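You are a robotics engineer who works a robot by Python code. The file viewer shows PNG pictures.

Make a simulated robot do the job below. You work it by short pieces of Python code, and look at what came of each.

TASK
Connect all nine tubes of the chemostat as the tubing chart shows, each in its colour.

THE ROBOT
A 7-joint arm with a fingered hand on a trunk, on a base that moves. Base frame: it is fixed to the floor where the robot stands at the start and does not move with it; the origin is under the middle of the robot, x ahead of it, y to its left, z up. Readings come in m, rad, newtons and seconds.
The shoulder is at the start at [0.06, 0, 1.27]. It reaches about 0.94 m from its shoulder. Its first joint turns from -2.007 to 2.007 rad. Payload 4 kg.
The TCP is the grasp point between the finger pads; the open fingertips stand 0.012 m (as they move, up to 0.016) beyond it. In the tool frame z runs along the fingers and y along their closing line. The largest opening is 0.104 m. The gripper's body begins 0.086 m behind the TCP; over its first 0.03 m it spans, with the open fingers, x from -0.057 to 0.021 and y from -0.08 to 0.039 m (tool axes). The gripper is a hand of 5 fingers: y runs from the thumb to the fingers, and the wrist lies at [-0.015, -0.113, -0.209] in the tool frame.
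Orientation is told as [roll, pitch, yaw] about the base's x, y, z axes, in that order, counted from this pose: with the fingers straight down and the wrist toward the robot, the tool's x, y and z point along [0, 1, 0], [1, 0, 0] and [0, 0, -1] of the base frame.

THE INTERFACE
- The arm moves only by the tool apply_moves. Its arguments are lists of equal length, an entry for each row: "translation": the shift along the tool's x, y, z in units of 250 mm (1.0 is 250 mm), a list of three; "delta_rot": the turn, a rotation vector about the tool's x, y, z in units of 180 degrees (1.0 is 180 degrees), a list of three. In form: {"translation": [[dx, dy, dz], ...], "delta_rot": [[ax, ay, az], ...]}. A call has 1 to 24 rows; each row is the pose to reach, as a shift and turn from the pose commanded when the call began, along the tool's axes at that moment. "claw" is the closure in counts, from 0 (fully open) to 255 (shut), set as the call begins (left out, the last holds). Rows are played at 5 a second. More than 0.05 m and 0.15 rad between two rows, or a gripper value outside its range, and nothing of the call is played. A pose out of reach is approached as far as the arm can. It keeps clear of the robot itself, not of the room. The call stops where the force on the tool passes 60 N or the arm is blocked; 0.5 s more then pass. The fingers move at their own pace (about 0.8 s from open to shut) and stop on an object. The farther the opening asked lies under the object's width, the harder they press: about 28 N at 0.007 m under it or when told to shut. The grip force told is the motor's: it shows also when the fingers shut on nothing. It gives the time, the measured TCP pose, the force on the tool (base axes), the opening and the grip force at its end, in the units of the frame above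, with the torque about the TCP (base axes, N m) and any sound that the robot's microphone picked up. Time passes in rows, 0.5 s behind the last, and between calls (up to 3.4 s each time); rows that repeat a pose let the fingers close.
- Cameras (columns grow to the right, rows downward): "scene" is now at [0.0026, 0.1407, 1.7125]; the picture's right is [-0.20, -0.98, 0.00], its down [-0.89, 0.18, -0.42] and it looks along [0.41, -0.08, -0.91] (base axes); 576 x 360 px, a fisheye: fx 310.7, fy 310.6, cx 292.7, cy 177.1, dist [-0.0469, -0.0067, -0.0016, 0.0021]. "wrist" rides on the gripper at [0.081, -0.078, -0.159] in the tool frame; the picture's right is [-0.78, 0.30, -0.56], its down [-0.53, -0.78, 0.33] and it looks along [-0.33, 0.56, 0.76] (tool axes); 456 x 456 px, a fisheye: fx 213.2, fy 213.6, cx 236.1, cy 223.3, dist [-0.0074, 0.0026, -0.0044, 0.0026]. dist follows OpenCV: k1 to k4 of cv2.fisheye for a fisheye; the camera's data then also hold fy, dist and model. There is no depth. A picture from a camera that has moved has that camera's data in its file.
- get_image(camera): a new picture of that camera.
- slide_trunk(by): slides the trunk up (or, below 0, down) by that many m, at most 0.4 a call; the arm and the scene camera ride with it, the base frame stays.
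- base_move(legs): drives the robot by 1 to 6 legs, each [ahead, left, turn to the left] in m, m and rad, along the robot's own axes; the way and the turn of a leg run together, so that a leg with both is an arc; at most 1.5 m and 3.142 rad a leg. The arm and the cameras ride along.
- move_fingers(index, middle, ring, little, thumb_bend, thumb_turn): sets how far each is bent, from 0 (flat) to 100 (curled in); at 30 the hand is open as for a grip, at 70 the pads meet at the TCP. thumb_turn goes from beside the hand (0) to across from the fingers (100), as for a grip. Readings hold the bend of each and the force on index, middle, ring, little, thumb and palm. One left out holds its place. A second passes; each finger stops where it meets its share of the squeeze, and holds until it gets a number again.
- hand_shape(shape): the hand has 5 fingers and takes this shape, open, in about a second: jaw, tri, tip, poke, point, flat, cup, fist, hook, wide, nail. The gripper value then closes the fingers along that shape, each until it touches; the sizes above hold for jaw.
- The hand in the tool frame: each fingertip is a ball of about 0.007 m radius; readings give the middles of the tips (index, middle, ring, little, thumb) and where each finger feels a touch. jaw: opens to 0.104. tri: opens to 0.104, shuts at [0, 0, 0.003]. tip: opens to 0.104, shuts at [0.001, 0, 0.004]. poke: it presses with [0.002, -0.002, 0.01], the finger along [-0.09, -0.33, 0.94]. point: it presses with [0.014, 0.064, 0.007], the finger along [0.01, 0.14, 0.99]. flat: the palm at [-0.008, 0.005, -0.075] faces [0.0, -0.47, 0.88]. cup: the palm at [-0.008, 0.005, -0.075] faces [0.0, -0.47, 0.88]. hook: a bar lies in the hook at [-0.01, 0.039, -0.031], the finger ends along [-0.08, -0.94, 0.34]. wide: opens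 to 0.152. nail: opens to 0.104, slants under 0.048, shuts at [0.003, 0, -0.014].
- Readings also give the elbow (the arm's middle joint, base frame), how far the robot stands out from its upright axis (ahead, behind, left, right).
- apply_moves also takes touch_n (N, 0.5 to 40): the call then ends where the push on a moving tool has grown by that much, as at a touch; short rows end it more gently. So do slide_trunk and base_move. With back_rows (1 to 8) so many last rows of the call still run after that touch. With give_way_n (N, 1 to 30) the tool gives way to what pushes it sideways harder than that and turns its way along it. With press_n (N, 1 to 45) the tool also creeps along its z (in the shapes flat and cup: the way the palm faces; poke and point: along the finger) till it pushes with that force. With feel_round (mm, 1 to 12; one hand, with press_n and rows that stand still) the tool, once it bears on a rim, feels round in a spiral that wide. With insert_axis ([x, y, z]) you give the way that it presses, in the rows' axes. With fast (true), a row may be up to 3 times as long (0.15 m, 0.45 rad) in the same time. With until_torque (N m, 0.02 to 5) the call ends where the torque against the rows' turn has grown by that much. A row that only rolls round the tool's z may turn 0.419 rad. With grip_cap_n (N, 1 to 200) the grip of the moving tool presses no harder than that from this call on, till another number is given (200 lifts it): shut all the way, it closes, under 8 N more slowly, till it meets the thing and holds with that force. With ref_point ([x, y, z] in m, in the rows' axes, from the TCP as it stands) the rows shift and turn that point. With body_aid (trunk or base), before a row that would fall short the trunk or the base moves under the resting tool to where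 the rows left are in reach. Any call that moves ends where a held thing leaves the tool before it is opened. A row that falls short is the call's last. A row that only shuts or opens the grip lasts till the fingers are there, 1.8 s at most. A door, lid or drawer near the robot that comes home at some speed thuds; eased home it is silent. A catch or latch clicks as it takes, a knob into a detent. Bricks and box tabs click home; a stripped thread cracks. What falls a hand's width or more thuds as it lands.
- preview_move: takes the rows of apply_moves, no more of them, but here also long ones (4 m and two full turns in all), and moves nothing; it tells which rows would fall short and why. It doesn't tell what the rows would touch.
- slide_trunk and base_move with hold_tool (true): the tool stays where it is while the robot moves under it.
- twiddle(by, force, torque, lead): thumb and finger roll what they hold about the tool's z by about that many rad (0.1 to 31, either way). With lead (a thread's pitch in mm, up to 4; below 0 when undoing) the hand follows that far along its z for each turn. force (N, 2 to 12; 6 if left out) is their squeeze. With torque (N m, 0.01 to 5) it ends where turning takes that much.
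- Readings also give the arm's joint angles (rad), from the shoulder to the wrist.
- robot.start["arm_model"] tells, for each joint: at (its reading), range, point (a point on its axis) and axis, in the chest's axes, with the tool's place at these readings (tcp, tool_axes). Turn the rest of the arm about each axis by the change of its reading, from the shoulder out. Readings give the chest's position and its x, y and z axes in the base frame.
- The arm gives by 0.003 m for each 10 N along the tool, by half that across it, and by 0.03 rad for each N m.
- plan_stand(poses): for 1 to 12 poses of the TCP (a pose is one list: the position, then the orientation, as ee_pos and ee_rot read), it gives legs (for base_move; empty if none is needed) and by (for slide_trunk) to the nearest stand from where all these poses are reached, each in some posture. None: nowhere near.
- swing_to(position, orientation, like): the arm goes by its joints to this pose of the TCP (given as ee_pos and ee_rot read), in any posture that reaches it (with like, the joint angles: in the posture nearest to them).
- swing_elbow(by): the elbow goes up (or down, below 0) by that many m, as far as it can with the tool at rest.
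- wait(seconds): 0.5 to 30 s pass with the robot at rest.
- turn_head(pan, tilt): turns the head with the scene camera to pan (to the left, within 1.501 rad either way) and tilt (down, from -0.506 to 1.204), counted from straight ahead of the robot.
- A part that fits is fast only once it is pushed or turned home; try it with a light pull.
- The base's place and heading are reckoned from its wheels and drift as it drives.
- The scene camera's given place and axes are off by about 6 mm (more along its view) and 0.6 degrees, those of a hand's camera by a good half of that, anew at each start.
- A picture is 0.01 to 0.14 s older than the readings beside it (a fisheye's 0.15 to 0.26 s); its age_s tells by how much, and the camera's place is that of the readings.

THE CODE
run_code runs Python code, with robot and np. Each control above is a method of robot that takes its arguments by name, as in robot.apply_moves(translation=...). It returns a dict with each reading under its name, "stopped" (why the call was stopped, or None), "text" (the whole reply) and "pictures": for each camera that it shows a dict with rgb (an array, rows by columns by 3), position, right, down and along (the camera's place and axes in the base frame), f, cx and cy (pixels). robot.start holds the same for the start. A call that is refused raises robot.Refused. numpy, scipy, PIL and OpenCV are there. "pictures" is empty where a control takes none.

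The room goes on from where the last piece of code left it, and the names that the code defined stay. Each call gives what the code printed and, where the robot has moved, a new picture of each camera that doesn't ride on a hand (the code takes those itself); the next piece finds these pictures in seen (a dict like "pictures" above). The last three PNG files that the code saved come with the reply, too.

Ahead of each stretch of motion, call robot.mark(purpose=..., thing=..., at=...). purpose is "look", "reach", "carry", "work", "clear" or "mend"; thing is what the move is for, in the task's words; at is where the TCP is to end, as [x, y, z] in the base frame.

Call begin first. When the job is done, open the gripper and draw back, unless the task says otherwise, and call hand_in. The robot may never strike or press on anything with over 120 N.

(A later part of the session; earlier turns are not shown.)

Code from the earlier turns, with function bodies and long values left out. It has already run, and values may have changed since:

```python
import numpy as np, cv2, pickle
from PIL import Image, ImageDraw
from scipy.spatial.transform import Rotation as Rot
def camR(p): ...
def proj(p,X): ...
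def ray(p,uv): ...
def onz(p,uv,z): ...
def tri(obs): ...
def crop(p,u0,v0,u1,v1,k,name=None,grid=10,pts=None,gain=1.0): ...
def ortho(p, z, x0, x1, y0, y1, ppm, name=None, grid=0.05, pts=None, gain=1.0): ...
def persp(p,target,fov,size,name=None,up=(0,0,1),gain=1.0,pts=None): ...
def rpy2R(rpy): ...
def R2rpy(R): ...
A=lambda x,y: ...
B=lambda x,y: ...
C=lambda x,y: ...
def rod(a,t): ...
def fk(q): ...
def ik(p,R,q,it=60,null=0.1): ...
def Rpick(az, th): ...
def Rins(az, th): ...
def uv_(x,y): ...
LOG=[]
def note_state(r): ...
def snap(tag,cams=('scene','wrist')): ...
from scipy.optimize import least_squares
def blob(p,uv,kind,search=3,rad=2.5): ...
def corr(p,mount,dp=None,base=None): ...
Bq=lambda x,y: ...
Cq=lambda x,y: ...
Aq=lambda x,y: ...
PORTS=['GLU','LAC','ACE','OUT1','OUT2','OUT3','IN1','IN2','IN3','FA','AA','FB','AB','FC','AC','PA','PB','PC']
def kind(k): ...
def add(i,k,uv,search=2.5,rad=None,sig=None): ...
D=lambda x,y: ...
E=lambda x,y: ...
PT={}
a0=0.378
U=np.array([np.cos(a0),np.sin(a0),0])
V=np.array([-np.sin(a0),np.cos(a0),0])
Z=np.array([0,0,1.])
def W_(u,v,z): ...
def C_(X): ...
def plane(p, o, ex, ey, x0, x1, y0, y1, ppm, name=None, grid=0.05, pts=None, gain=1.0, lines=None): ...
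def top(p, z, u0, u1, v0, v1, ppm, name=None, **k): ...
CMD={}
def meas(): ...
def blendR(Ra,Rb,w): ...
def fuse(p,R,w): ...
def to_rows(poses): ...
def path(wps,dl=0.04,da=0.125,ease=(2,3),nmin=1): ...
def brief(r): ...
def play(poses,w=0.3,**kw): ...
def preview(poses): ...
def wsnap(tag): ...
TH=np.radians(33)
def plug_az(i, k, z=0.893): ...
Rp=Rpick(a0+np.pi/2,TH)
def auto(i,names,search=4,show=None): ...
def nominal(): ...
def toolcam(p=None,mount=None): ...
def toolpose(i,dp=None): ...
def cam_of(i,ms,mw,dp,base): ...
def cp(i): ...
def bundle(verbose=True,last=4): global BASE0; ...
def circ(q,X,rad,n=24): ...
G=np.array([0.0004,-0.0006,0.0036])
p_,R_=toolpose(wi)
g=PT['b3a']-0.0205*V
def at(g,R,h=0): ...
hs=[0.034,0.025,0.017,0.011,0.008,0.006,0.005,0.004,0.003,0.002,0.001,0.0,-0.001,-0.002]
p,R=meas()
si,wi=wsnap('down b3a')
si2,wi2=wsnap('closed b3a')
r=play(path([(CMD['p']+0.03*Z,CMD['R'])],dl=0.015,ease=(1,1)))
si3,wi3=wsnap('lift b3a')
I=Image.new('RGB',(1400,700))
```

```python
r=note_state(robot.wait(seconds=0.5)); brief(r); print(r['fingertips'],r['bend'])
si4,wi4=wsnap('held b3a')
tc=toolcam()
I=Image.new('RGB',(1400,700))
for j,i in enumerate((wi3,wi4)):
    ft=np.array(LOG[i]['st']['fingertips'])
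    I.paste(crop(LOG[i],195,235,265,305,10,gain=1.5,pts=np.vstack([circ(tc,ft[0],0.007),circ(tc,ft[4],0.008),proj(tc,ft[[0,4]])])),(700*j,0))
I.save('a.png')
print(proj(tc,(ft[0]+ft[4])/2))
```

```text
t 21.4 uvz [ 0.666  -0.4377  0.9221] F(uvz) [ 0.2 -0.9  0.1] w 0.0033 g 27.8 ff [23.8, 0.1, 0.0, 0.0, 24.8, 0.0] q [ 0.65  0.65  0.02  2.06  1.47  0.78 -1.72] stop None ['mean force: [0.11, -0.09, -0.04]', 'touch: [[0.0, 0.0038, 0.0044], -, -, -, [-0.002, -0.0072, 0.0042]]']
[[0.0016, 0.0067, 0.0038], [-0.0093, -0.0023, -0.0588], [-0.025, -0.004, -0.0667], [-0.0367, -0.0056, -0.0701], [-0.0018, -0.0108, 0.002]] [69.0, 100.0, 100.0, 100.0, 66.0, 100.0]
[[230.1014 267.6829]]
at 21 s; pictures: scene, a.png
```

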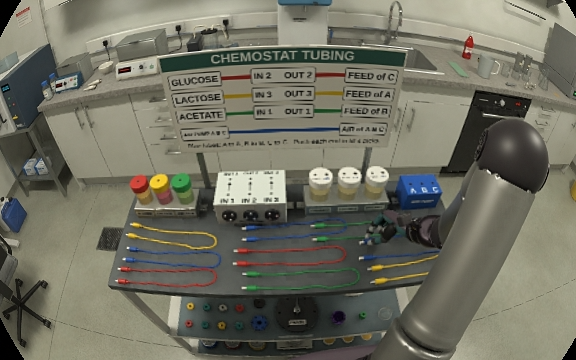

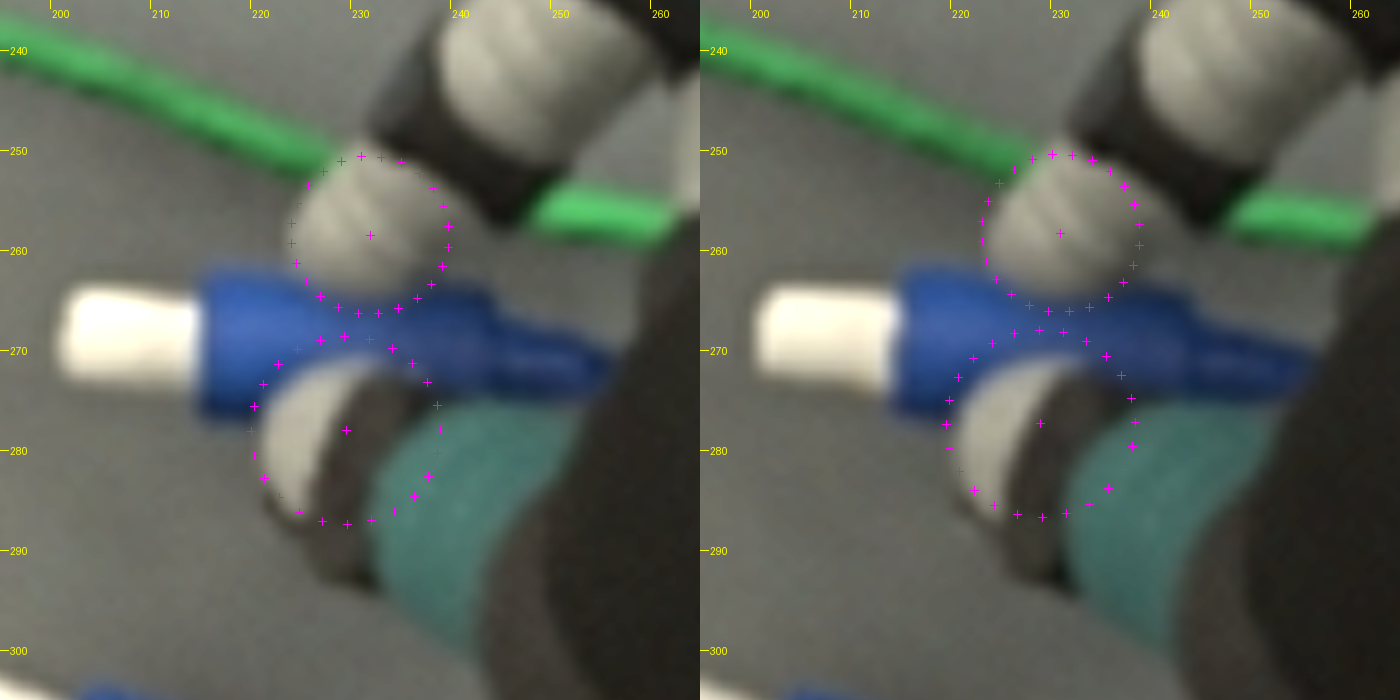

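```python
open('/workdir/runs/start0/pf.py','w').write('''
from scipy.spatial import ConvexHull
DIM={'rb':0.0065,'lb':0.026,'lt':0.012,'rt':{'b':0.004,'r':0.003,'g':0.003,'y':0.003}}
def parts(col): return [(0.0,DIM['lt'],DIM['rt'][col]),(-DIM['lb'],0.0,DIM['rb'])]
def frame(d,ref):
    a=ref-(ref@d)*d; a/=np.linalg.norm(a); return a,np.cross(d,a)
def hitcyl(o,dirs,tmax,S,d,s0,s1,r):
    ts=tmax[:,None]-np.linspace(0.0008,0.04,60)[None,:]
    X=o+dirs[:,None,:]*ts[:,:,None]-S; s=X@d; rr=np.linalg.norm(X-s[...,None]*d,axis=2)
    return ((s>s0)&(s<s1)&(rr<r)).any(1)
def contour(q,S,d,col,step=0.0012):
    # list of (s, r, phi, kind) on the outline; S = shoulder centre, d = toward tip
    o=np.array(q['position']); a,b=frame(d,o-S); rho=(o-S)@a; so=(o-S)@d; out=[]
    for j,(s0,s1,r) in enumerate(parts(col)):
        ph=np.arccos(r/rho)
        for s in np.arange(s0+0.0018,s1-0.0015,step):
            out+= [(s,r,ph,0,j),(s,r,-ph,0,j)]
        for s,sg in ((s0,-1),(s1,1)):
            if j==0 and sg==-1:
                if so>0: out+=[(s,r,np.arcsin(y/r),-1,j) for y in np.arange(-r+0.0012,r-0.001,step*0.7)]
                continue
            face=(so-s)*sg>0
            for y in np.arange(-r+0.0012,r-0.001,step*0.7):
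                f=np.arcsin(y/r); out.append((s,r,np.pi-f if face else f,sg,j))
    c=np.array(out); X=cpts(c,S,d,o)
    dirs=X-o; tm=np.linalg.norm(dirs,axis=1); dirs/=tm[:,None]
    keep=np.ones(len(c),bool)
    for j,(s0,s1,r) in enumerate(parts(col)+[(-DIM['lb']-0.012,-DIM['lb'],0.0045)]):
        keep&=~(hitcyl(o,dirs,tm,S,d,s0,s1,r+0.0003)&(c[:,4]!=j))
    keep&=~((c[:,3]==-1)&(c[:,4]==1)&(np.abs(c[:,1]*np.sin(c[:,2]))<0.0046))
    return c[keep]
def cpts(c,S,d,o):
    a,b=frame(d,o-S)
    return S+c[:,0:1]*d+c[:,1:2]*(np.cos(c[:,2:3])*a+np.sin(c[:,2:3])*b)
def cnorm(q,c,S,d):
    o=np.array(q['position']); uv=proj(q,cpts(c,S,d,o)); c2=c.copy(); side=c[:,3]==0
    c2[side,0]+=1e-4; c2[~side,2]+=0.01
    t=proj(q,cpts(c2,S,d,o))-uv; t/=np.linalg.norm(t,axis=1)[:,None]
    return uv,np.stack([-t[:,1],t[:,0]],1)
def edges(q,uv,n,rng):
    im=q['rgb'].astype(np.float32); ts=np.arange(-rng-1,rng+1.01,0.25)
    P=uv[:,None,:]+ts[None,:,None]*n[:,None,:]; tt=np.stack([n[:,1],-n[:,0]],1)[:,None,:]
    v=sum(cv2.remap(im,(P+k*tt)[...,0].astype(np.float32),(P+k*tt)[...,1].astype(np.float32),cv2.INTER_CUBIC) for k in(-0.5,0,0.5))/3
    g=np.linalg.norm(v[:,4:]-v[:,:-4],axis=2); tg=ts[2:-2]
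    w=g*np.exp(-0.5*(tg/(rng*0.9))**2); w[:,0]=w[:,-1]=0
    pk=np.zeros_like(g,bool); pk[:,1:-1]=(g[:,1:-1]>=g[:,:-2])&(g[:,1:-1]>=g[:,2:])
    i=np.clip(np.argmax(w*pk,1),1,g.shape[1]-2); k=np.arange(len(i))
    den=g[k,i-1]-2*g[k,i]+g[k,i+1]; off=np.where(den<-1e-6,0.5*(g[k,i-1]-g[k,i+1])/np.minimum(den,-1e-6),0)
    return tg[i]+np.clip(off,-1,1)*0.25,g[k,i]*pk[k,i]
def fitplug(qs,S,d,col,mask=None,prior=None,rngs=(3,2.5,2,1.5,1.2),draw=None,minstr=9):
    S=np.array(S,float); d=np.array(d,float)/np.linalg.norm(d)
    for rng in rngs:
        a,b=frame(d,np.array(qs[0]['position'])-S); data=[]
        for q in qs:
            c=contour(q,S,d,col,0.0012 if q['cam']=='wrist' else 0.002); uv,n=cnorm(q,c,S,d)
            k=np.ones(len(c),bool) if mask is None else mask(q,c,uv)
            c,uv,n=c[k],uv[k],n[k]; t,st=edges(q,uv,n,rng if q['cam']=='wrist' else min(rng,1.5))
            k=st>minstr; data.append((q,c[k],(uv+t[:,None]*n)[k],n[k],np.clip(st[k]/30,0.3,1)))
        def pose(x):
            dd=d+x[3]*a+x[4]*b; return S+x[:3],dd/np.linalg.norm(dd)
        def f(x):
            SS,dd=pose(x); res=[]
            for q,c,e,n,w in data:
                z=((proj(q,cpts(c,SS,dd,np.array(q['position'])))-e)*n).sum(1)*w/0.35
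                res.append(np.sign(z)*np.sqrt(np.log1p(z*z)))
            res.append(x/[0.01,0.01,0.01,0.3,0.3])
            if prior: res.append(prior(SS,dd))
            return np.concatenate(res)
        s=least_squares(f,np.zeros(5),x_scale=[0.001]*3+[0.03]*2,diff_step=None); S,d=pose(s.x)
    sd=np.sqrt(np.diag(np.linalg.inv(s.jac.T@s.jac)))
    if draw:
        I=Image.new('RGB',(700*len(qs),700))
        for j,(q,c,e,n,w) in enumerate(data):
            m=proj(q,S-0.007*d)[0]; h=40 if q['cam']=='wrist' else 20
            J=crop(q,m[0]-h,m[1]-h,m[0]+h,m[1]+h,350/h,gain=1.25); Dr=ImageDraw.Draw(J)
            for pts,colr in ((proj(q,cpts(contour(q,S,d,col),S,d,np.array(q['position']))),(255,0,255)),(e,(0,255,255))):
                for x,y in (pts-m+h)*350/h: Dr.ellipse([x-1.5,y-1.5,x+1.5,y+1.5],fill=colr)
            I.paste(J,(700*j,0))
        I.save(draw)
    return S,d,sd,2*s.cost/len(s.fun)
def handmask(ft):
    tc=toolcam(); ci,ct=proj(tc,np.array(ft)[[0,4]])
    def m(q,c,uv):
        if q['cam']!='wrist': return c[:,0]>-0.006
        k=(np.linalg.norm(uv-ci,axis=1)>10)&(np.linalg.norm(uv-ct,axis=1)>11.5)
        rel=uv-ct; k&=~((rel[:,0]>0)&(rel[:,1]>-7)); k&=~((uv[:,0]>ci[0])&(uv[:,1]<ci[1]+2))
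        return k
    return m
''')
exec(open('/workdir/runs/start0/pf.py').read())
for i in (10,12,14,16):
    S_,d_,sd,c=fitplug([cp(i)],PT['b3b']-0.006*V,V,'b',draw='a.png' if i==12 else None)
    print(i,LOG[i]['tag'],C_(S_),C_(d_),sd,c)
for i in (wi2,wi3,wi4):
    q=toolcam(LOG[i]); ft=LOG[i]['st']['fingertips']
    d0=np.array([np.cos(TH),0 if i==wi2 else -0.2,np.sin(TH)])
    S_,d_,sd,c=fitplug([q],np.array([0,-0.002,0.006])+0.014*d0,d0,'b',mask=handmask(ft),draw='b.png')
    print(i,LOG[i]['tag'],S_,d_,'pinch',S_-0.014*d_,sd,c)
```

```text
10 hover b3a [ 0.6249 -0.4229  0.8895] [ 0.0222  0.9991 -0.0374] [0.0002 0.0007 0.0026 0.0391 0.0077] 0.22210131961209417
12 down b3a [ 0.6264 -0.42    0.8787] [-0.0367  0.9901  0.1354] [0.0002 0.0005 0.0016 0.0433 0.0073] 0.18441965666163726
14 closed b3a [ 0.6264 -0.4201  0.8791] [-0.032   0.9932  0.1118] [0.0001 0.0004 0.0013 0.0364 0.0063] 0.16105077858568642
16 lift b3a [ 0.6274 -0.4196  0.8749] [-0.042   0.9863  0.1593] [0.0002 0.0005 0.0019 0.0514 0.0068] 0.1092937383646423
14 closed b3a [0.0038 0.0042 0.0323] [ 0.9341 -0.2088  0.2897] pinch [-0.0093  0.0071  0.0282] [0.0012 0.0014 0.0034 0.049  0.0195] 0.20606710738237421
16 lift b3a [ 0.0094 -0.0062  0.0153] [0.2643 0.1035 0.9589] pinch [ 0.0057 -0.0076  0.0019] [0.0011 0.0011 0.003  0.0308 0.011 ] 0.30219807811994936
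18 held b3a [ 0.0076 -0.0051  0.0155] [ 0.8261 -0.2466  0.5067] pinch [-0.004  -0.0016  0.0084] [0.0006 0.0007 0.0018 0.0508 0.0098] 0.21497290651373527
at 21 s; pictures: a.png, b.png
```

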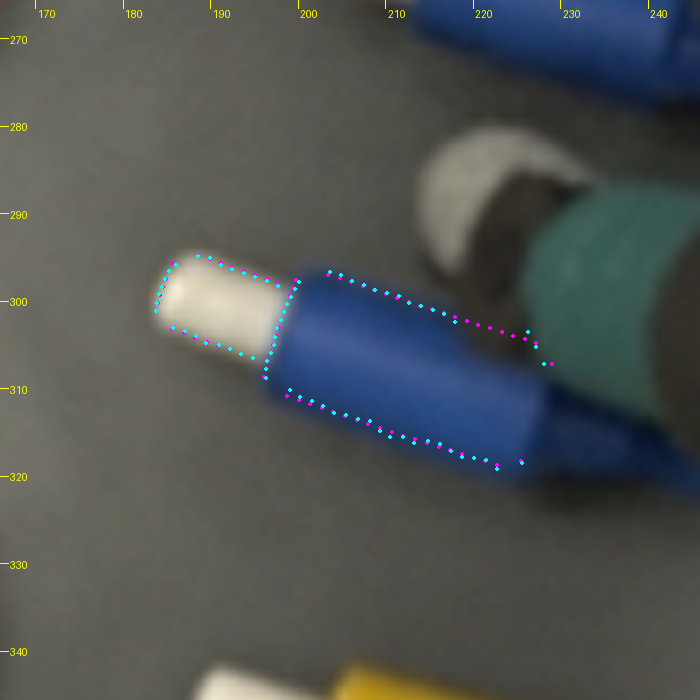

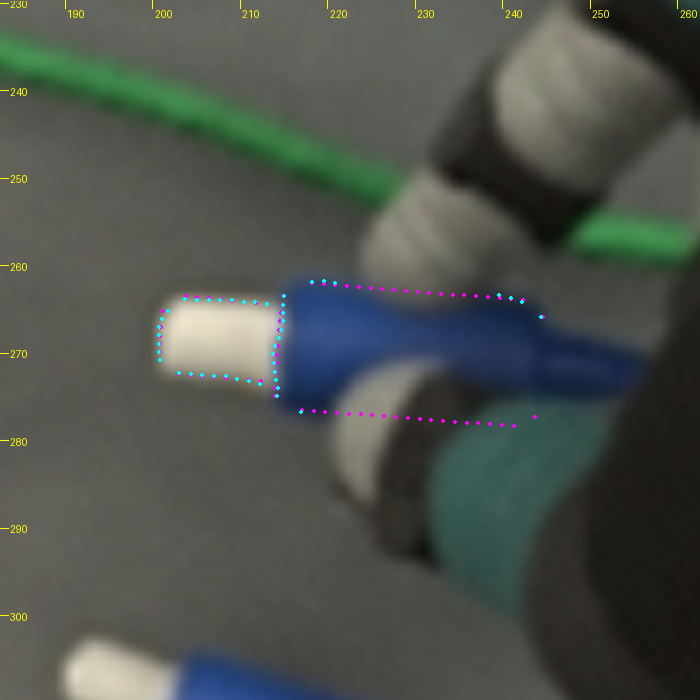

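```python
def Rfor(dt,azdeg,dw=None):
    dt=dt/np.linalg.norm(dt); et=np.array([0,0,1.])-dt[2]*dt; et/=np.linalg.norm(et)
    az=a0+np.radians(azdeg); e=np.array([np.cos(az),np.sin(az),0])
    return np.array([-Z,e,np.cross(-Z,e)]).T@np.array([dt,et,np.cross(dt,et)])
def tip_at(X,R,Tt): return (X-R@Tt,R)
dt=np.array([0.826,-0.23,0.515]); dt/=np.linalg.norm(dt)
St=np.array([0.0092,-0.0058,0.0125]); Tt=St+0.012*dt
Ri=Rfor(dt,-15)
goal=tip_at(PT['PC']+0.014*Z,Ri,Tt)
Rc=CMD['R']
pp=path([(W_(0.70,-0.53,0.99),blendR(Rc,Ri,0.42)),(goal[0]+0.012*Z-0.03*U+0.01*V,blendR(Rc,Ri,0.9)),goal],ease=(2,3))
print(len(pp)); r=preview(pp)
if 'every row is in reach' in r['text']:
    r=play(pp); print(r['fingertips'])
    si,wi=wsnap('hover PC')
    crop(LOG[wi],0,0,456,456,2.6,'a.png',grid=20,pts=proj(cp(wi),[PT[k] for k in PORTS]))
    crop(LOG[wi],160,220,280,330,9,'b.png',grid=10,pts=proj(cp(wi),[PT[k] for k in PORTS]),gain=1.3)
    crop(LOG[si],340,130,480,300,7,'c.png',grid=10,pts=proj(cp(si),[PT[k] for k in PORTS]))
```

```text
17
17 rows; every row is in reach
fingertips at the last pose, as now bent (base frame): [[1.017, -0.32, 0.993], [0.969, -0.337, 1.032], [0.971, -0.343, 1.049], [0.974, -0.348, 1.06], [1.017, -0.338, 0.993]]
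t 26.1 uvz [ 0.8207 -0.6804  0.9953] F(uvz) [-0.2 -0.7 -0.2] w 0.0001 g 0.1 ff [0.0, 0.0, 0.0, 0.0, 0.1, 0.1] q [ 1.47  1.25  1.06  1.46  0.62  0.54 -3.01] stop stopped in row 17: the held thing left the tool; the commanded pose is now the measured one ['stopped in row 17: the held thing left the tool; the commanded pose is now the measured one']
[[0.0037, -0.0069, -0.0004], [-0.0089, -0.0044, -0.0481], [-0.0247, -0.0079, -0.0557], [-0.0368, -0.0087, -0.0625], [-0.0071, 0.0048, -0.0019]]
at 27 s; pictures: scene, a.png, b.png, c.png
```

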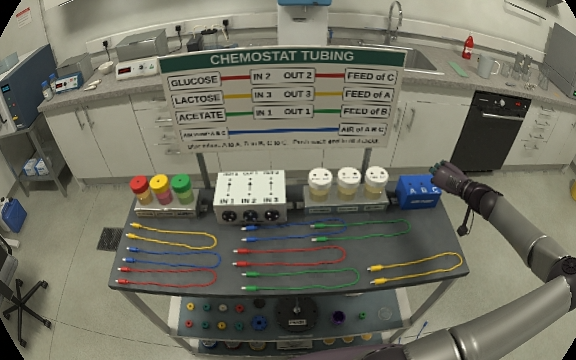

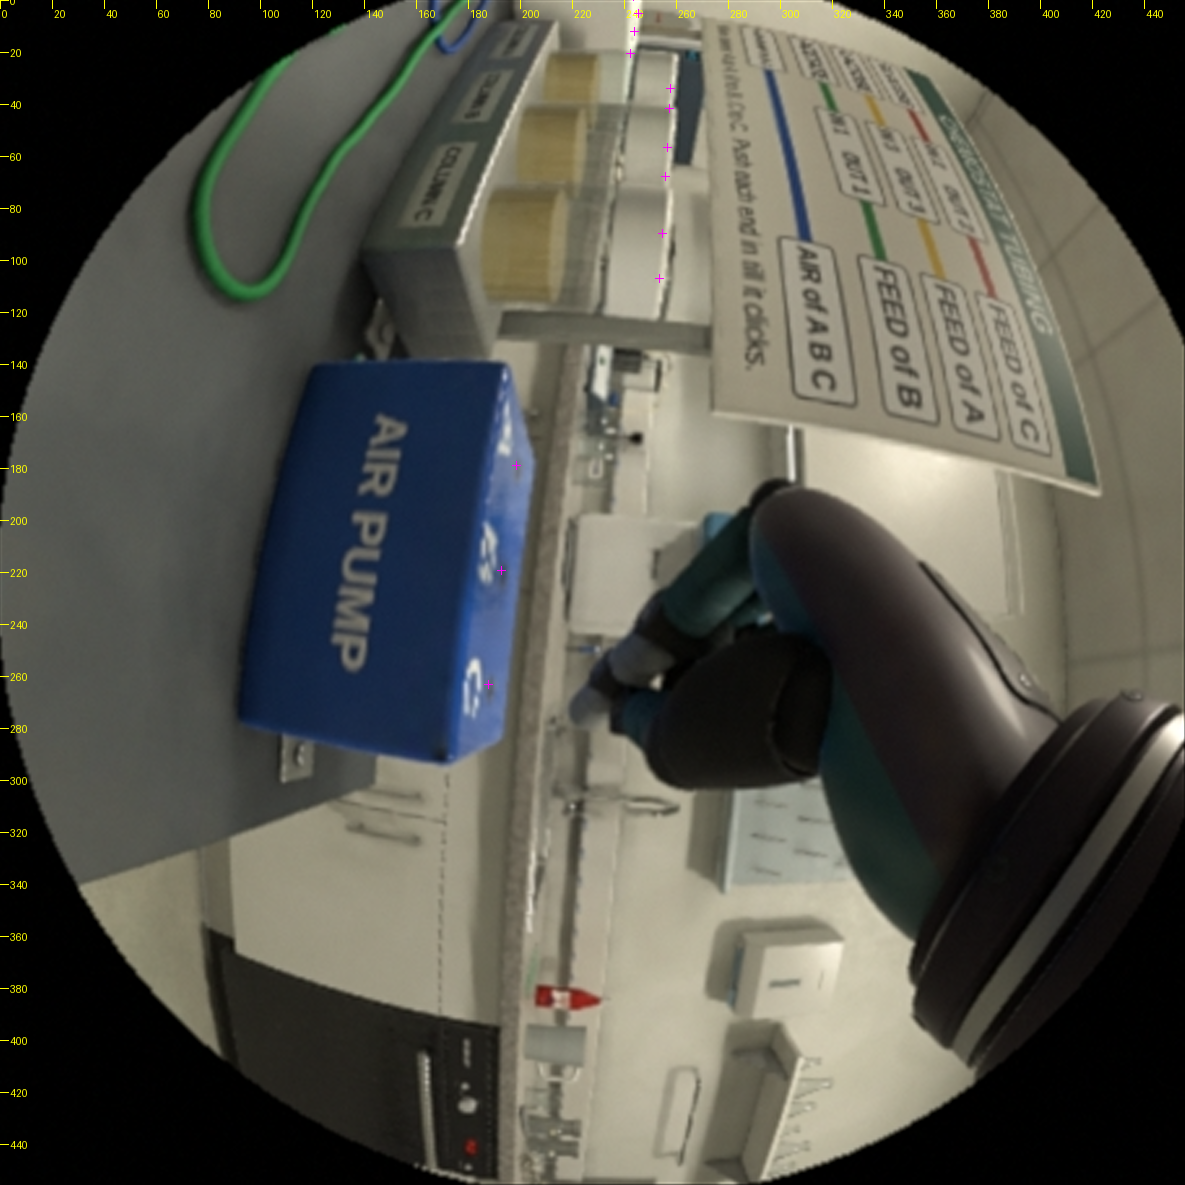

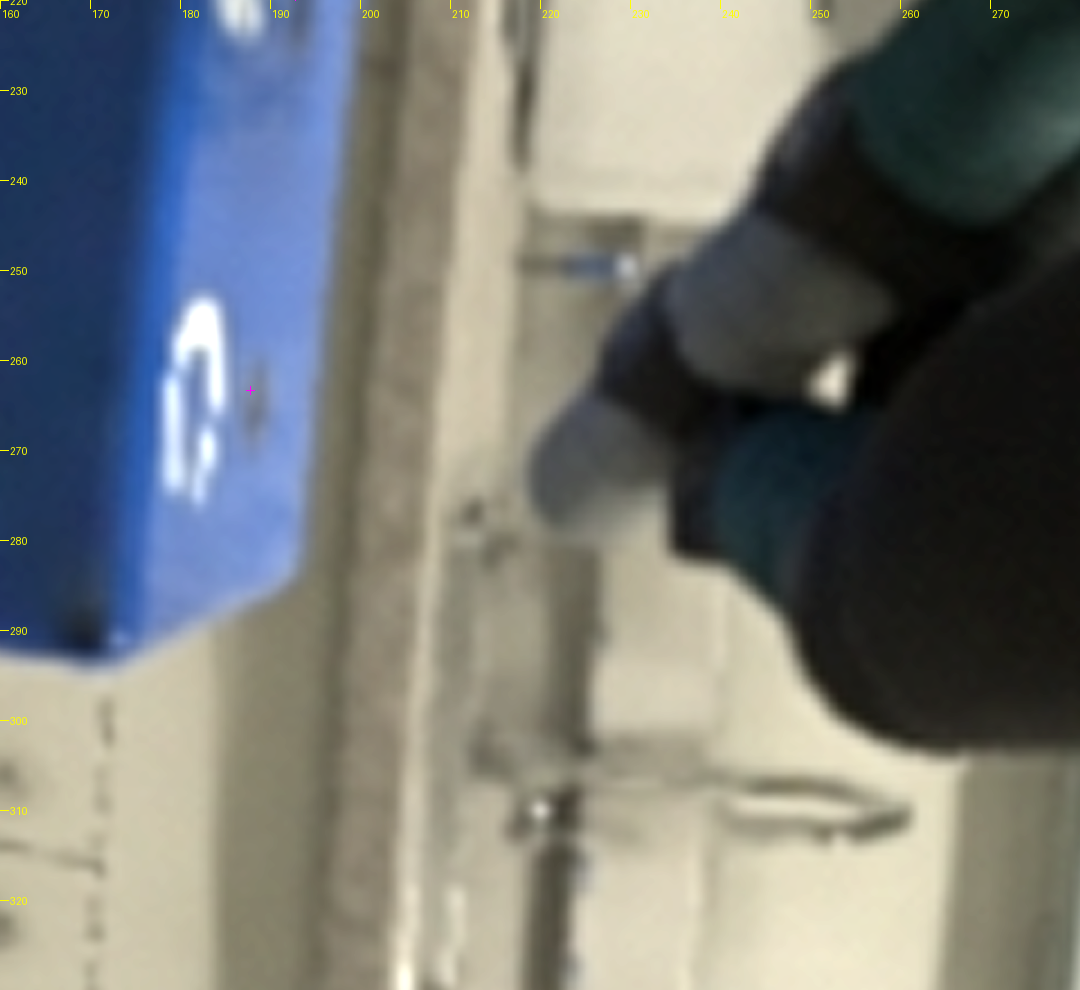

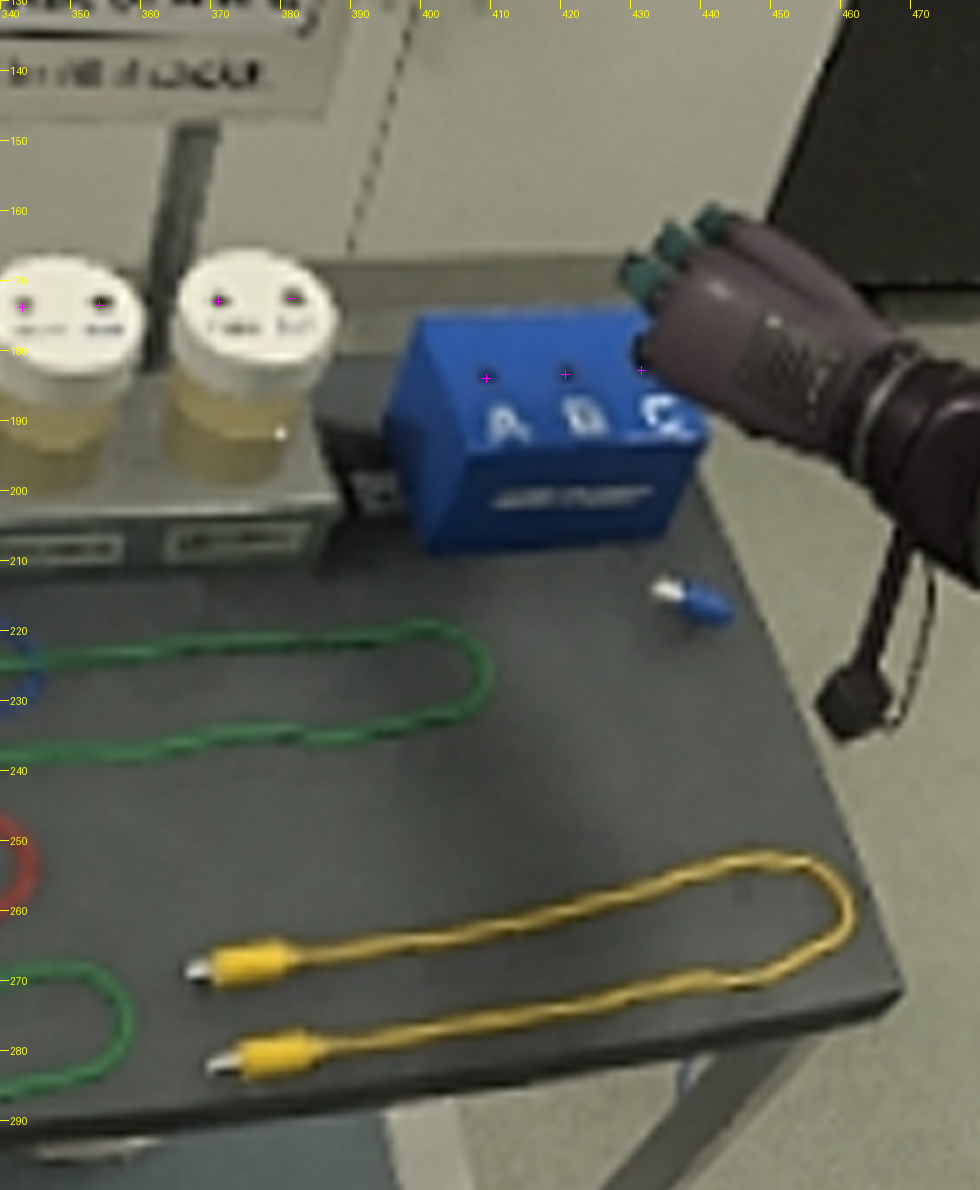

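```python
print(r['text'])
si,wi=wsnap('dropped')
crop(LOG[si],330,240,530,360,6,'a.png',grid=10,gain=1.3)
crop(LOG[si],0,0,576,360,2.4,'b.png',grid=20,gain=1.1)
```

```text
time: 26.1
ee_pos: [1.0139, -0.3295, 0.9953]
ee_rot: [-1.011, -0.232, 1.539]
contact_force: [0.1, -0.7, -0.2]
torque: [0.02, -0.03, 0.01]
width: 0.0001
grasp_force: 0.1
shape: tip
bend: [73.0, 93.0, 95.0, 96.0, 81.0, 100.0]
finger forces: [0.0, 0.0, 0.0, 0.0, 0.1, 0.1]
fingertips: [[0.0037, -0.0069, -0.0004], [-0.0089, -0.0044, -0.0481], [-0.0247, -0.0079, -0.0557], [-0.0368, -0.0087, -0.0625], [-0.0071, 0.0048, -0.0019]]
joint angles: [1.466, 1.255, 1.058, 1.459, 0.62, 0.539, -3.012]
elbow: [0.5283, -0.5264, 1.2397]
joints allow a turn about the tool's z of: [0.873, -4.189]
trunk travel left (down, up): [-0.711, 0.279]
robot x, y, heading: [0.3192, -0.2571, 0.392]
stands out: [0.633, 0.276, 0.276, 0.448]
chest position: [0.3171, -0.2578, 1.1322]
chest axes: [[0.9243, 0.3817, -0.001], [-0.3817, 0.9243, 0.0011], [0.0013, -0.0007, 1.0]]
head pan, tilt: [-0.052, 0.782]
stopped in row 17: the held thing left the tool; the commanded pose is now the measured one
at 27 s; pictures: a.png, b.png
```

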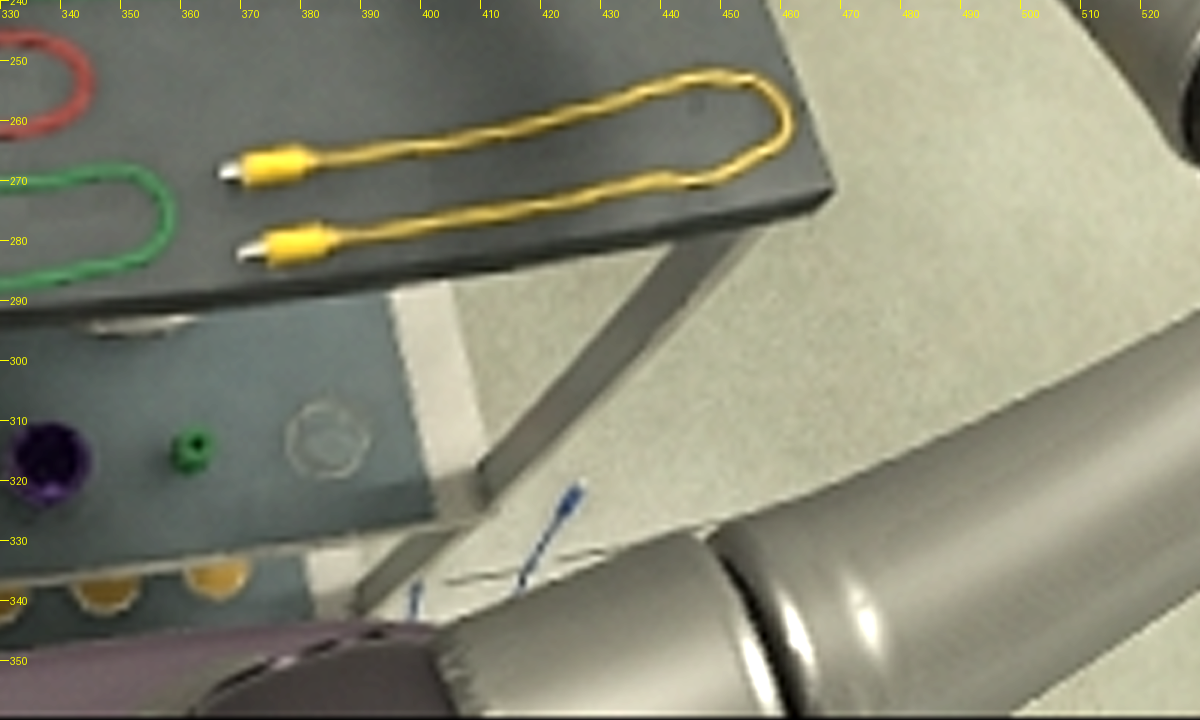

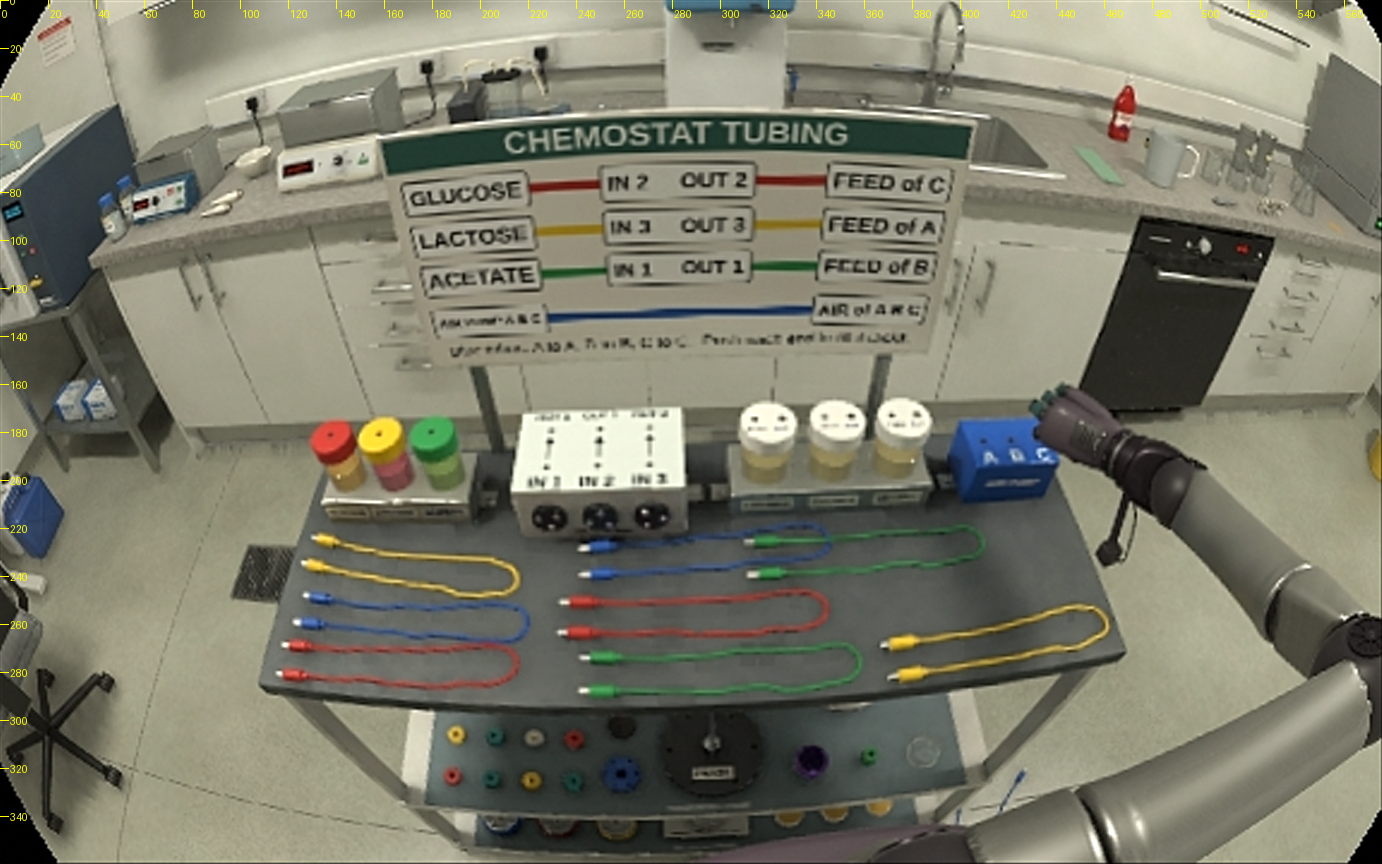

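```python
print('floor tube',C_(onz(cp(si),[(425,322),(416.5,338),(399.5,338)],0.005)),'leg foot',C_(onz(cp(si),[(390,342)],0.0)))
I=Image.new('RGB',(1400,1000))
for j,i in enumerate((12,6)):
    I.paste(top(cp(i),0.8855,0.675,0.775,-0.53,-0.25,5000,grid=0.02,gain=1.5),(0,500*j))
I.save('a.png')
crop(LOG[12],130,170,260,240,10,'b.png',gain=1.5)
```

```text
floor tube [[ 0.6501 -0.9785  0.005 ]
 [ 0.5648 -0.9059  0.005 ]
 [ 0.5857 -0.8075  0.005 ]] leg foot [[ 0.5738 -0.7518  0.    ]]
at 27 s; pictures: a.png, b.png
```

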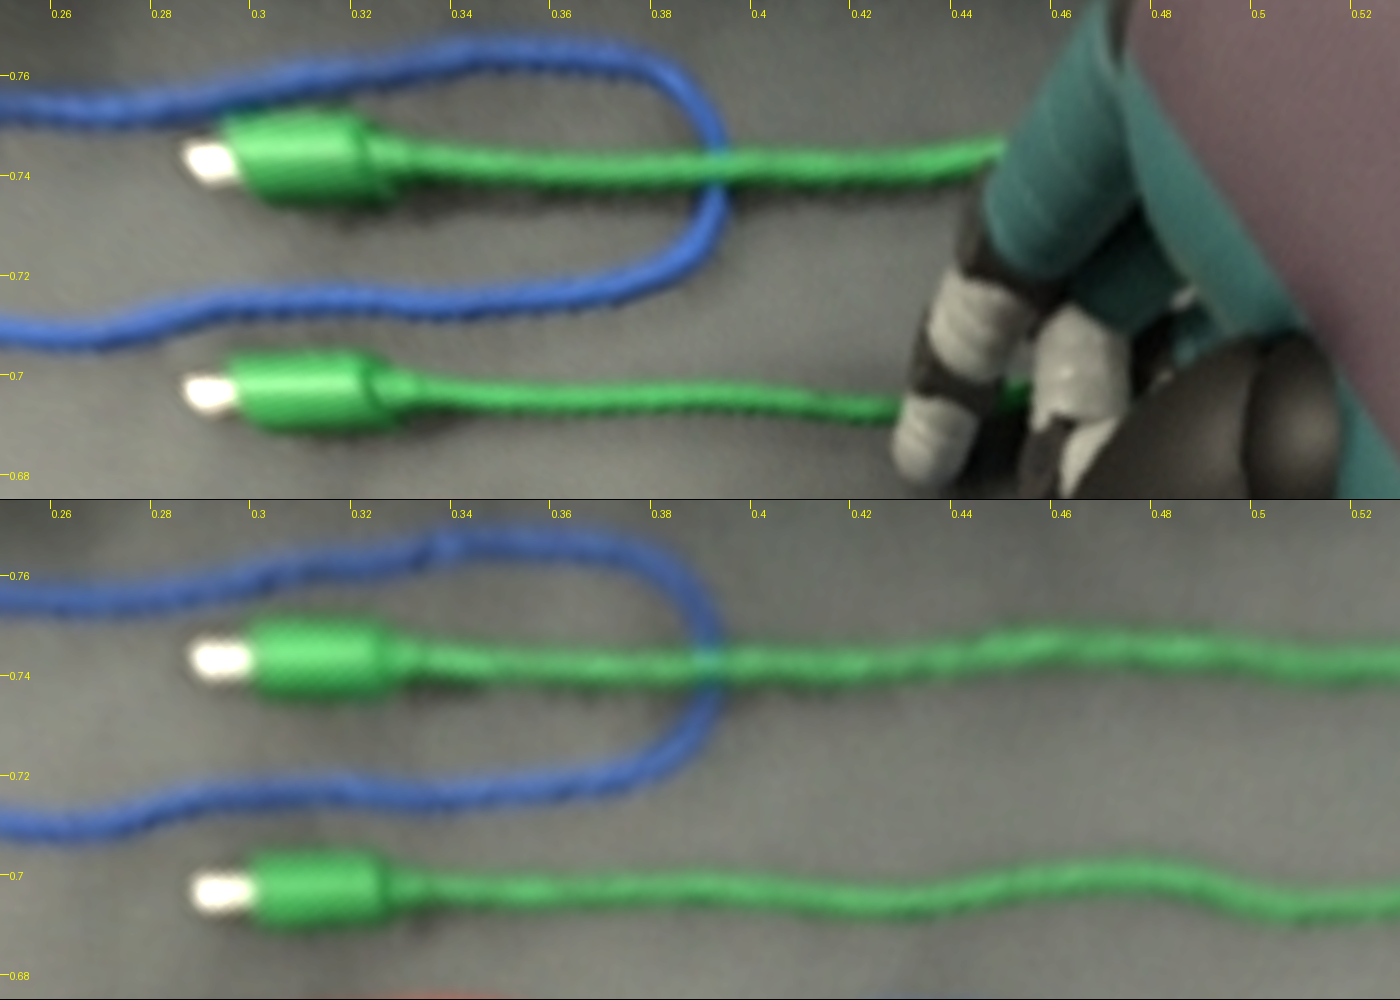

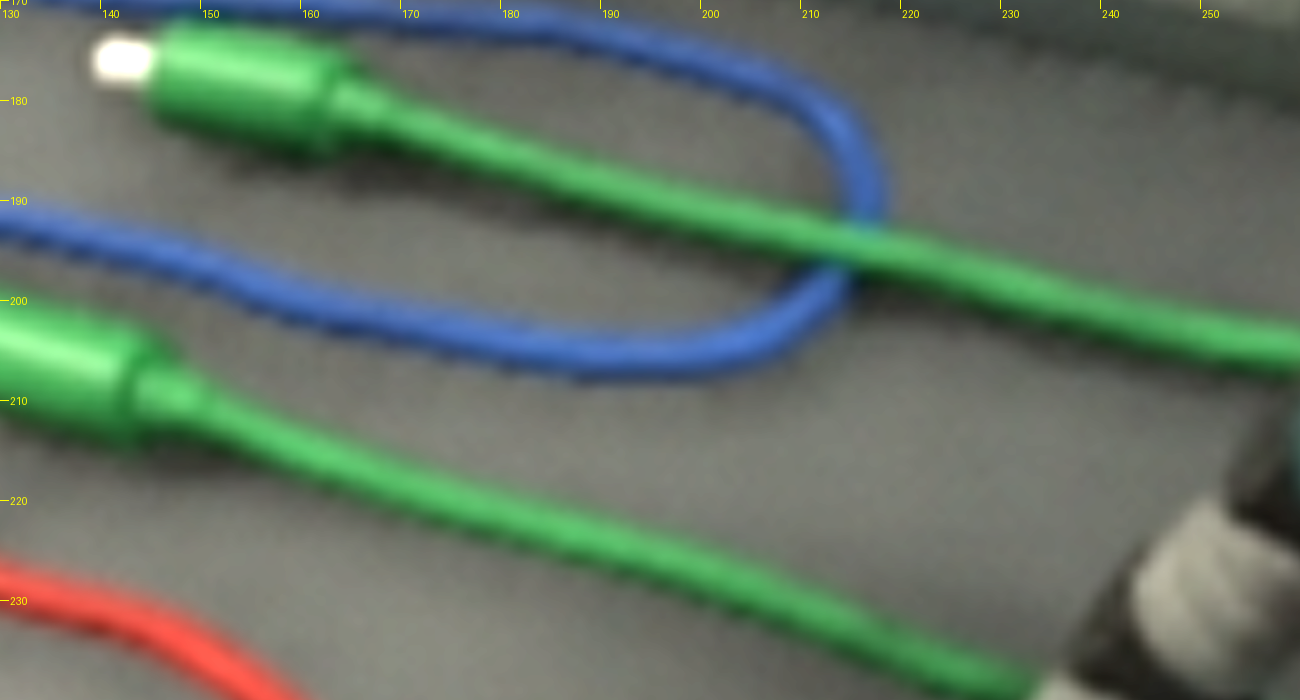

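```python
def claw(gap): return int(round(255*(1-gap/0.104)))
def Rpk(az,roll=np.radians(1.5),th=None):
    R=Rpick(az,TH if th is None else th); d=np.array([np.cos(az),np.sin(az),0])
    return Rot.from_rotvec(roll*d).as_matrix()@R
Rp=Rpk(a0+np.pi/2); print('index side lower?',(Rp@[0,1,0])[2])
g=PT['g2a']-0.0205*V
land=W_(0.7415,-0.345,g[2])
robot.mark(purpose='reach',thing='green tube, first end',at=(g-Rp@G).tolist())
Rc=CMD['R']
pp=path([(W_(0.75,-0.60,1.03),blendR(Rc,Rp,0.3)),(W_(0.725,-0.42,0.99),blendR(Rc,Rp,0.85)),at(land,Rp,0.022)])
print(len(pp)); r=preview(pp)
if 'every row is in reach' in r['text']:
    r=play(pp,claw=claw(0.03),grip_cap_n=7); print(r['fingertips'],r['bend'])
    si,wi=wsnap('hover g2a')
    crop(LOG[wi],0,0,456,456,2.6,'a.png',grid=20,pts=proj(cp(wi),[PT[k] for k in PT]))
```

```text
index side lower? -0.026176948307873156
18
18 rows; every row is in reach
fingertips at the last pose, as now bent (base frame): [[0.808, -0.048, 0.916], [0.83, -0.081, 0.952], [0.832, -0.099, 0.95], [0.837, -0.111, 0.949], [0.824, -0.051, 0.91]]
t 31.3 uvz [ 0.7432 -0.3437  0.9129] F(uvz) [ 0.2 -0.8  0.6] w 0.0269 g 0.1 ff [0.1, 0.1, 0.0, 0.1, 0.0, 0.0] q [ 0.96  0.93  0.82  1.95  1.06  0.12 -1.36] stop None []
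   err mm [ 1.1  3.6 -0.9] mrad [-1.9 -3.1  4.1]
[[0.0008, 0.0219, 0.0036], [-0.009, -0.0043, -0.0472], [-0.0244, -0.0065, -0.0544], [-0.0366, -0.0081, -0.0615], [0.0003, -0.0224, 0.0029]] [58.0, 93.0, 95.0, 96.0, 59.0, 100.0]
at 31 s; pictures: scene, a.png
```

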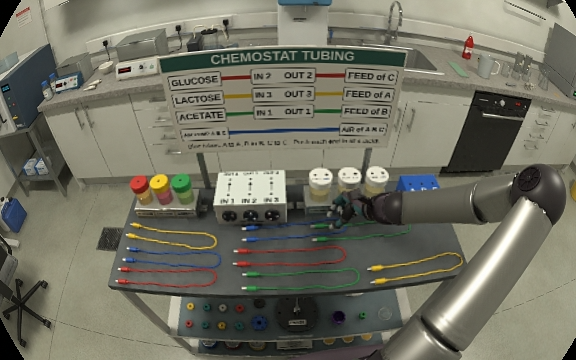

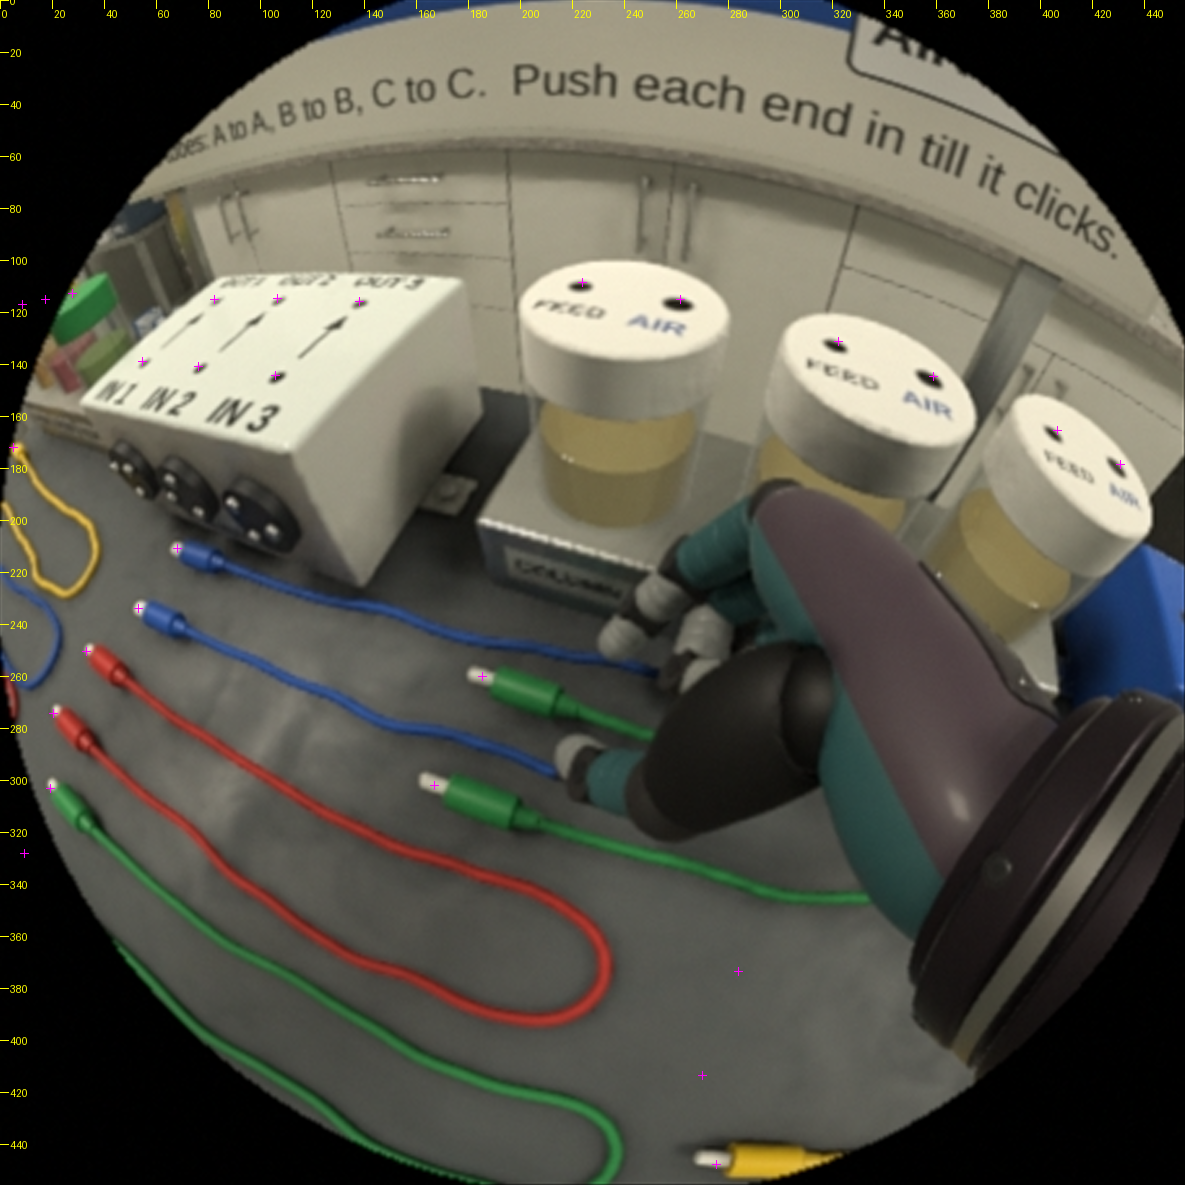

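```python
print([(i,p['tag']) for i,p in enumerate(LOG) if p['cam']=='wrist'])
auto(wi,['OUT1','OUT2','OUT3','IN1','IN2','IN3','FA','AA','FB','AB','FC','AC','g2a','g2b','b2a','b2b','r2a','r2b'])
auto(12,['FA','AA','FB','AB','FC','AC','PA','PB','PC','g2a','g2b','b3b','y2a','y2b','IN3','OUT3'],search=3)
# flat ellipses of the air pump ports seen from the carry's end
I=Image.new('RGB',(1200,400))
for j,k in enumerate(('PA','PB','PC')):
    m_=proj(cp(20),PT[k])[0]; print(k,m_)
    I.paste(crop(LOG[20],round(m_[0])-10,round(m_[1])-10,round(m_[0])+10,round(m_[1])+10,20,grid=5,pts=[m_],gain=1.3),(400*j,0))
I.save('b.png')
SD=bundle()
for k in ['g2a','g2b','FB','AB','PC','AC','OUT1','GLU']: print(k,C_(PT[k]),np.round(SD[k]*1000,1))
print(C_(toolpose(wi)[0]),C_(CMD['p']))
top(cp(wi),PT['g2a'][2]-0.002,0.68,0.79,-0.38,-0.26,9000,'a.png',grid=0.01,pts=[PT['g2a'],PT['g2b']],gain=1.4)
```

```text
[(2, 'stand'), (4, 'low'), (6, 'tip'), (8, 'start'), (10, 'hover b3a'), (12, 'down b3a'), (14, 'closed b3a'), (16, 'lift b3a'), (18, 'held b3a'), (20, 'hover PC'), (22, 'dropped'), (24, 'hover g2a')]
[('OUT1', [0.3, 0.7], 103), ('OUT2', [0.2, 0.8], 115), ('OUT3', [0.1, 1.0], 145), ('IN1', [0.5, 0.6], 115), ('IN2', [0.5, 0.8], 152), ('IN3', [0.5, 0.8], 186), ('FA', [-0.8, 1.6], 209), ('AA', [-1.2, 1.6], 216), ('FB', [-1.5, 1.6], 208), ('AB', [-1.6, 1.0], 208), ('FC', [-1.9, 1.1], 192), ('AC', [-1.6, 1.1], 165), ('g2a', [-0.5, -0.4], 116), ('g2b', [-0.3, -1.2], 106), ('b2a', [-0.1, -0.4], 128), ('b2b', [0.3, -0.5], 137), ('r2a', [0.4, -0.7], 132), ('r2b', [0.8, -1.4], 123)]
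[('FA', [-0.9, 1.2], 79), ('AA', [-0.5, 0.1], 109), ('FB', [-0.3, 0.9], 85), ('AB', [-0.5, -0.0], 129), ('FC', [-0.0, 0.6], 114), ('AC', [0.1, 0.3], 128), ('PA', [0.2, 0.2], 77), ('PB', [0.3, 0.2], 75), ('g2a', [-0.0, 0.8], 151), ('g2b', [-0.1, 0.6], 144), ('b3b', [-0.2, 1.1], 91), ('y2a', [0.1, 0.8], 97), ('y2b', [0.9, 0.8], 105), ('IN3', [-0.3, 0.3], 79), ('OUT3', [-0.6, 0.3], 78)]
PA [198.6764 179.1096]
PB [192.8805 219.504 ]
PC [187.8444 263.3523]
cost 76.3 761
scene [0.0002 0.0017 0.0017 0.0024 0.0161 0.0074]
wrist [ 0.0007 -0.0004  0.0106  0.0009  0.0014 -0.0009] [0.0004 0.0005 0.0009 0.0017 0.0015 0.0018]
9 scene hover b3a 36 rms 0.11 [-0.3  0.2 -0.4 -0.3  0.6  0.5] []
10 wrist hover b3a 21 rms 0.19 [ 0.1  0.4 -0.9 -0.7  0.3 -0.2] []
12 wrist down b3a 15 rms 0.24 [ 0.5  0.4 -0.3  0.1  1.1 -1. ] []
24 wrist hover g2a 18 rms 0.27 [-0.  -0.6  0.9 -0.1 -0.8  1. ] []
tool obs [[-0.4, 0.1], [0.5, -0.5], [0.1, 0.3], [0.2, 0.2], [-0.4, -0.1]]
g2a [ 0.7418 -0.2955  0.8883] [0.8 0.6 1.2]
g2b [ 0.6956 -0.2957  0.8886] [0.7 0.6 1.2]
FB [ 0.8315 -0.3865  1.0024] [0.9 0.5 1. ]
AB [ 0.831  -0.4185  1.0026] [0.9 0.5 1. ]
PC [ 0.8264 -0.683   0.9546] [1.5 0.9 1.3]
AC [ 0.8309 -0.5008  1.0027] [0.9 0.5 1. ]
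OUT1 [ 0.8595 -0.0628  0.9683] [1.1 1.1 1. ]
GLU [0.8302 0.2166 1.002 ] [1.7 1.9 1.4]
[ 0.7427 -0.3447  0.9139] [ 0.7425 -0.3462  0.9135]
at 31 s; pictures: b.png, a.png
```

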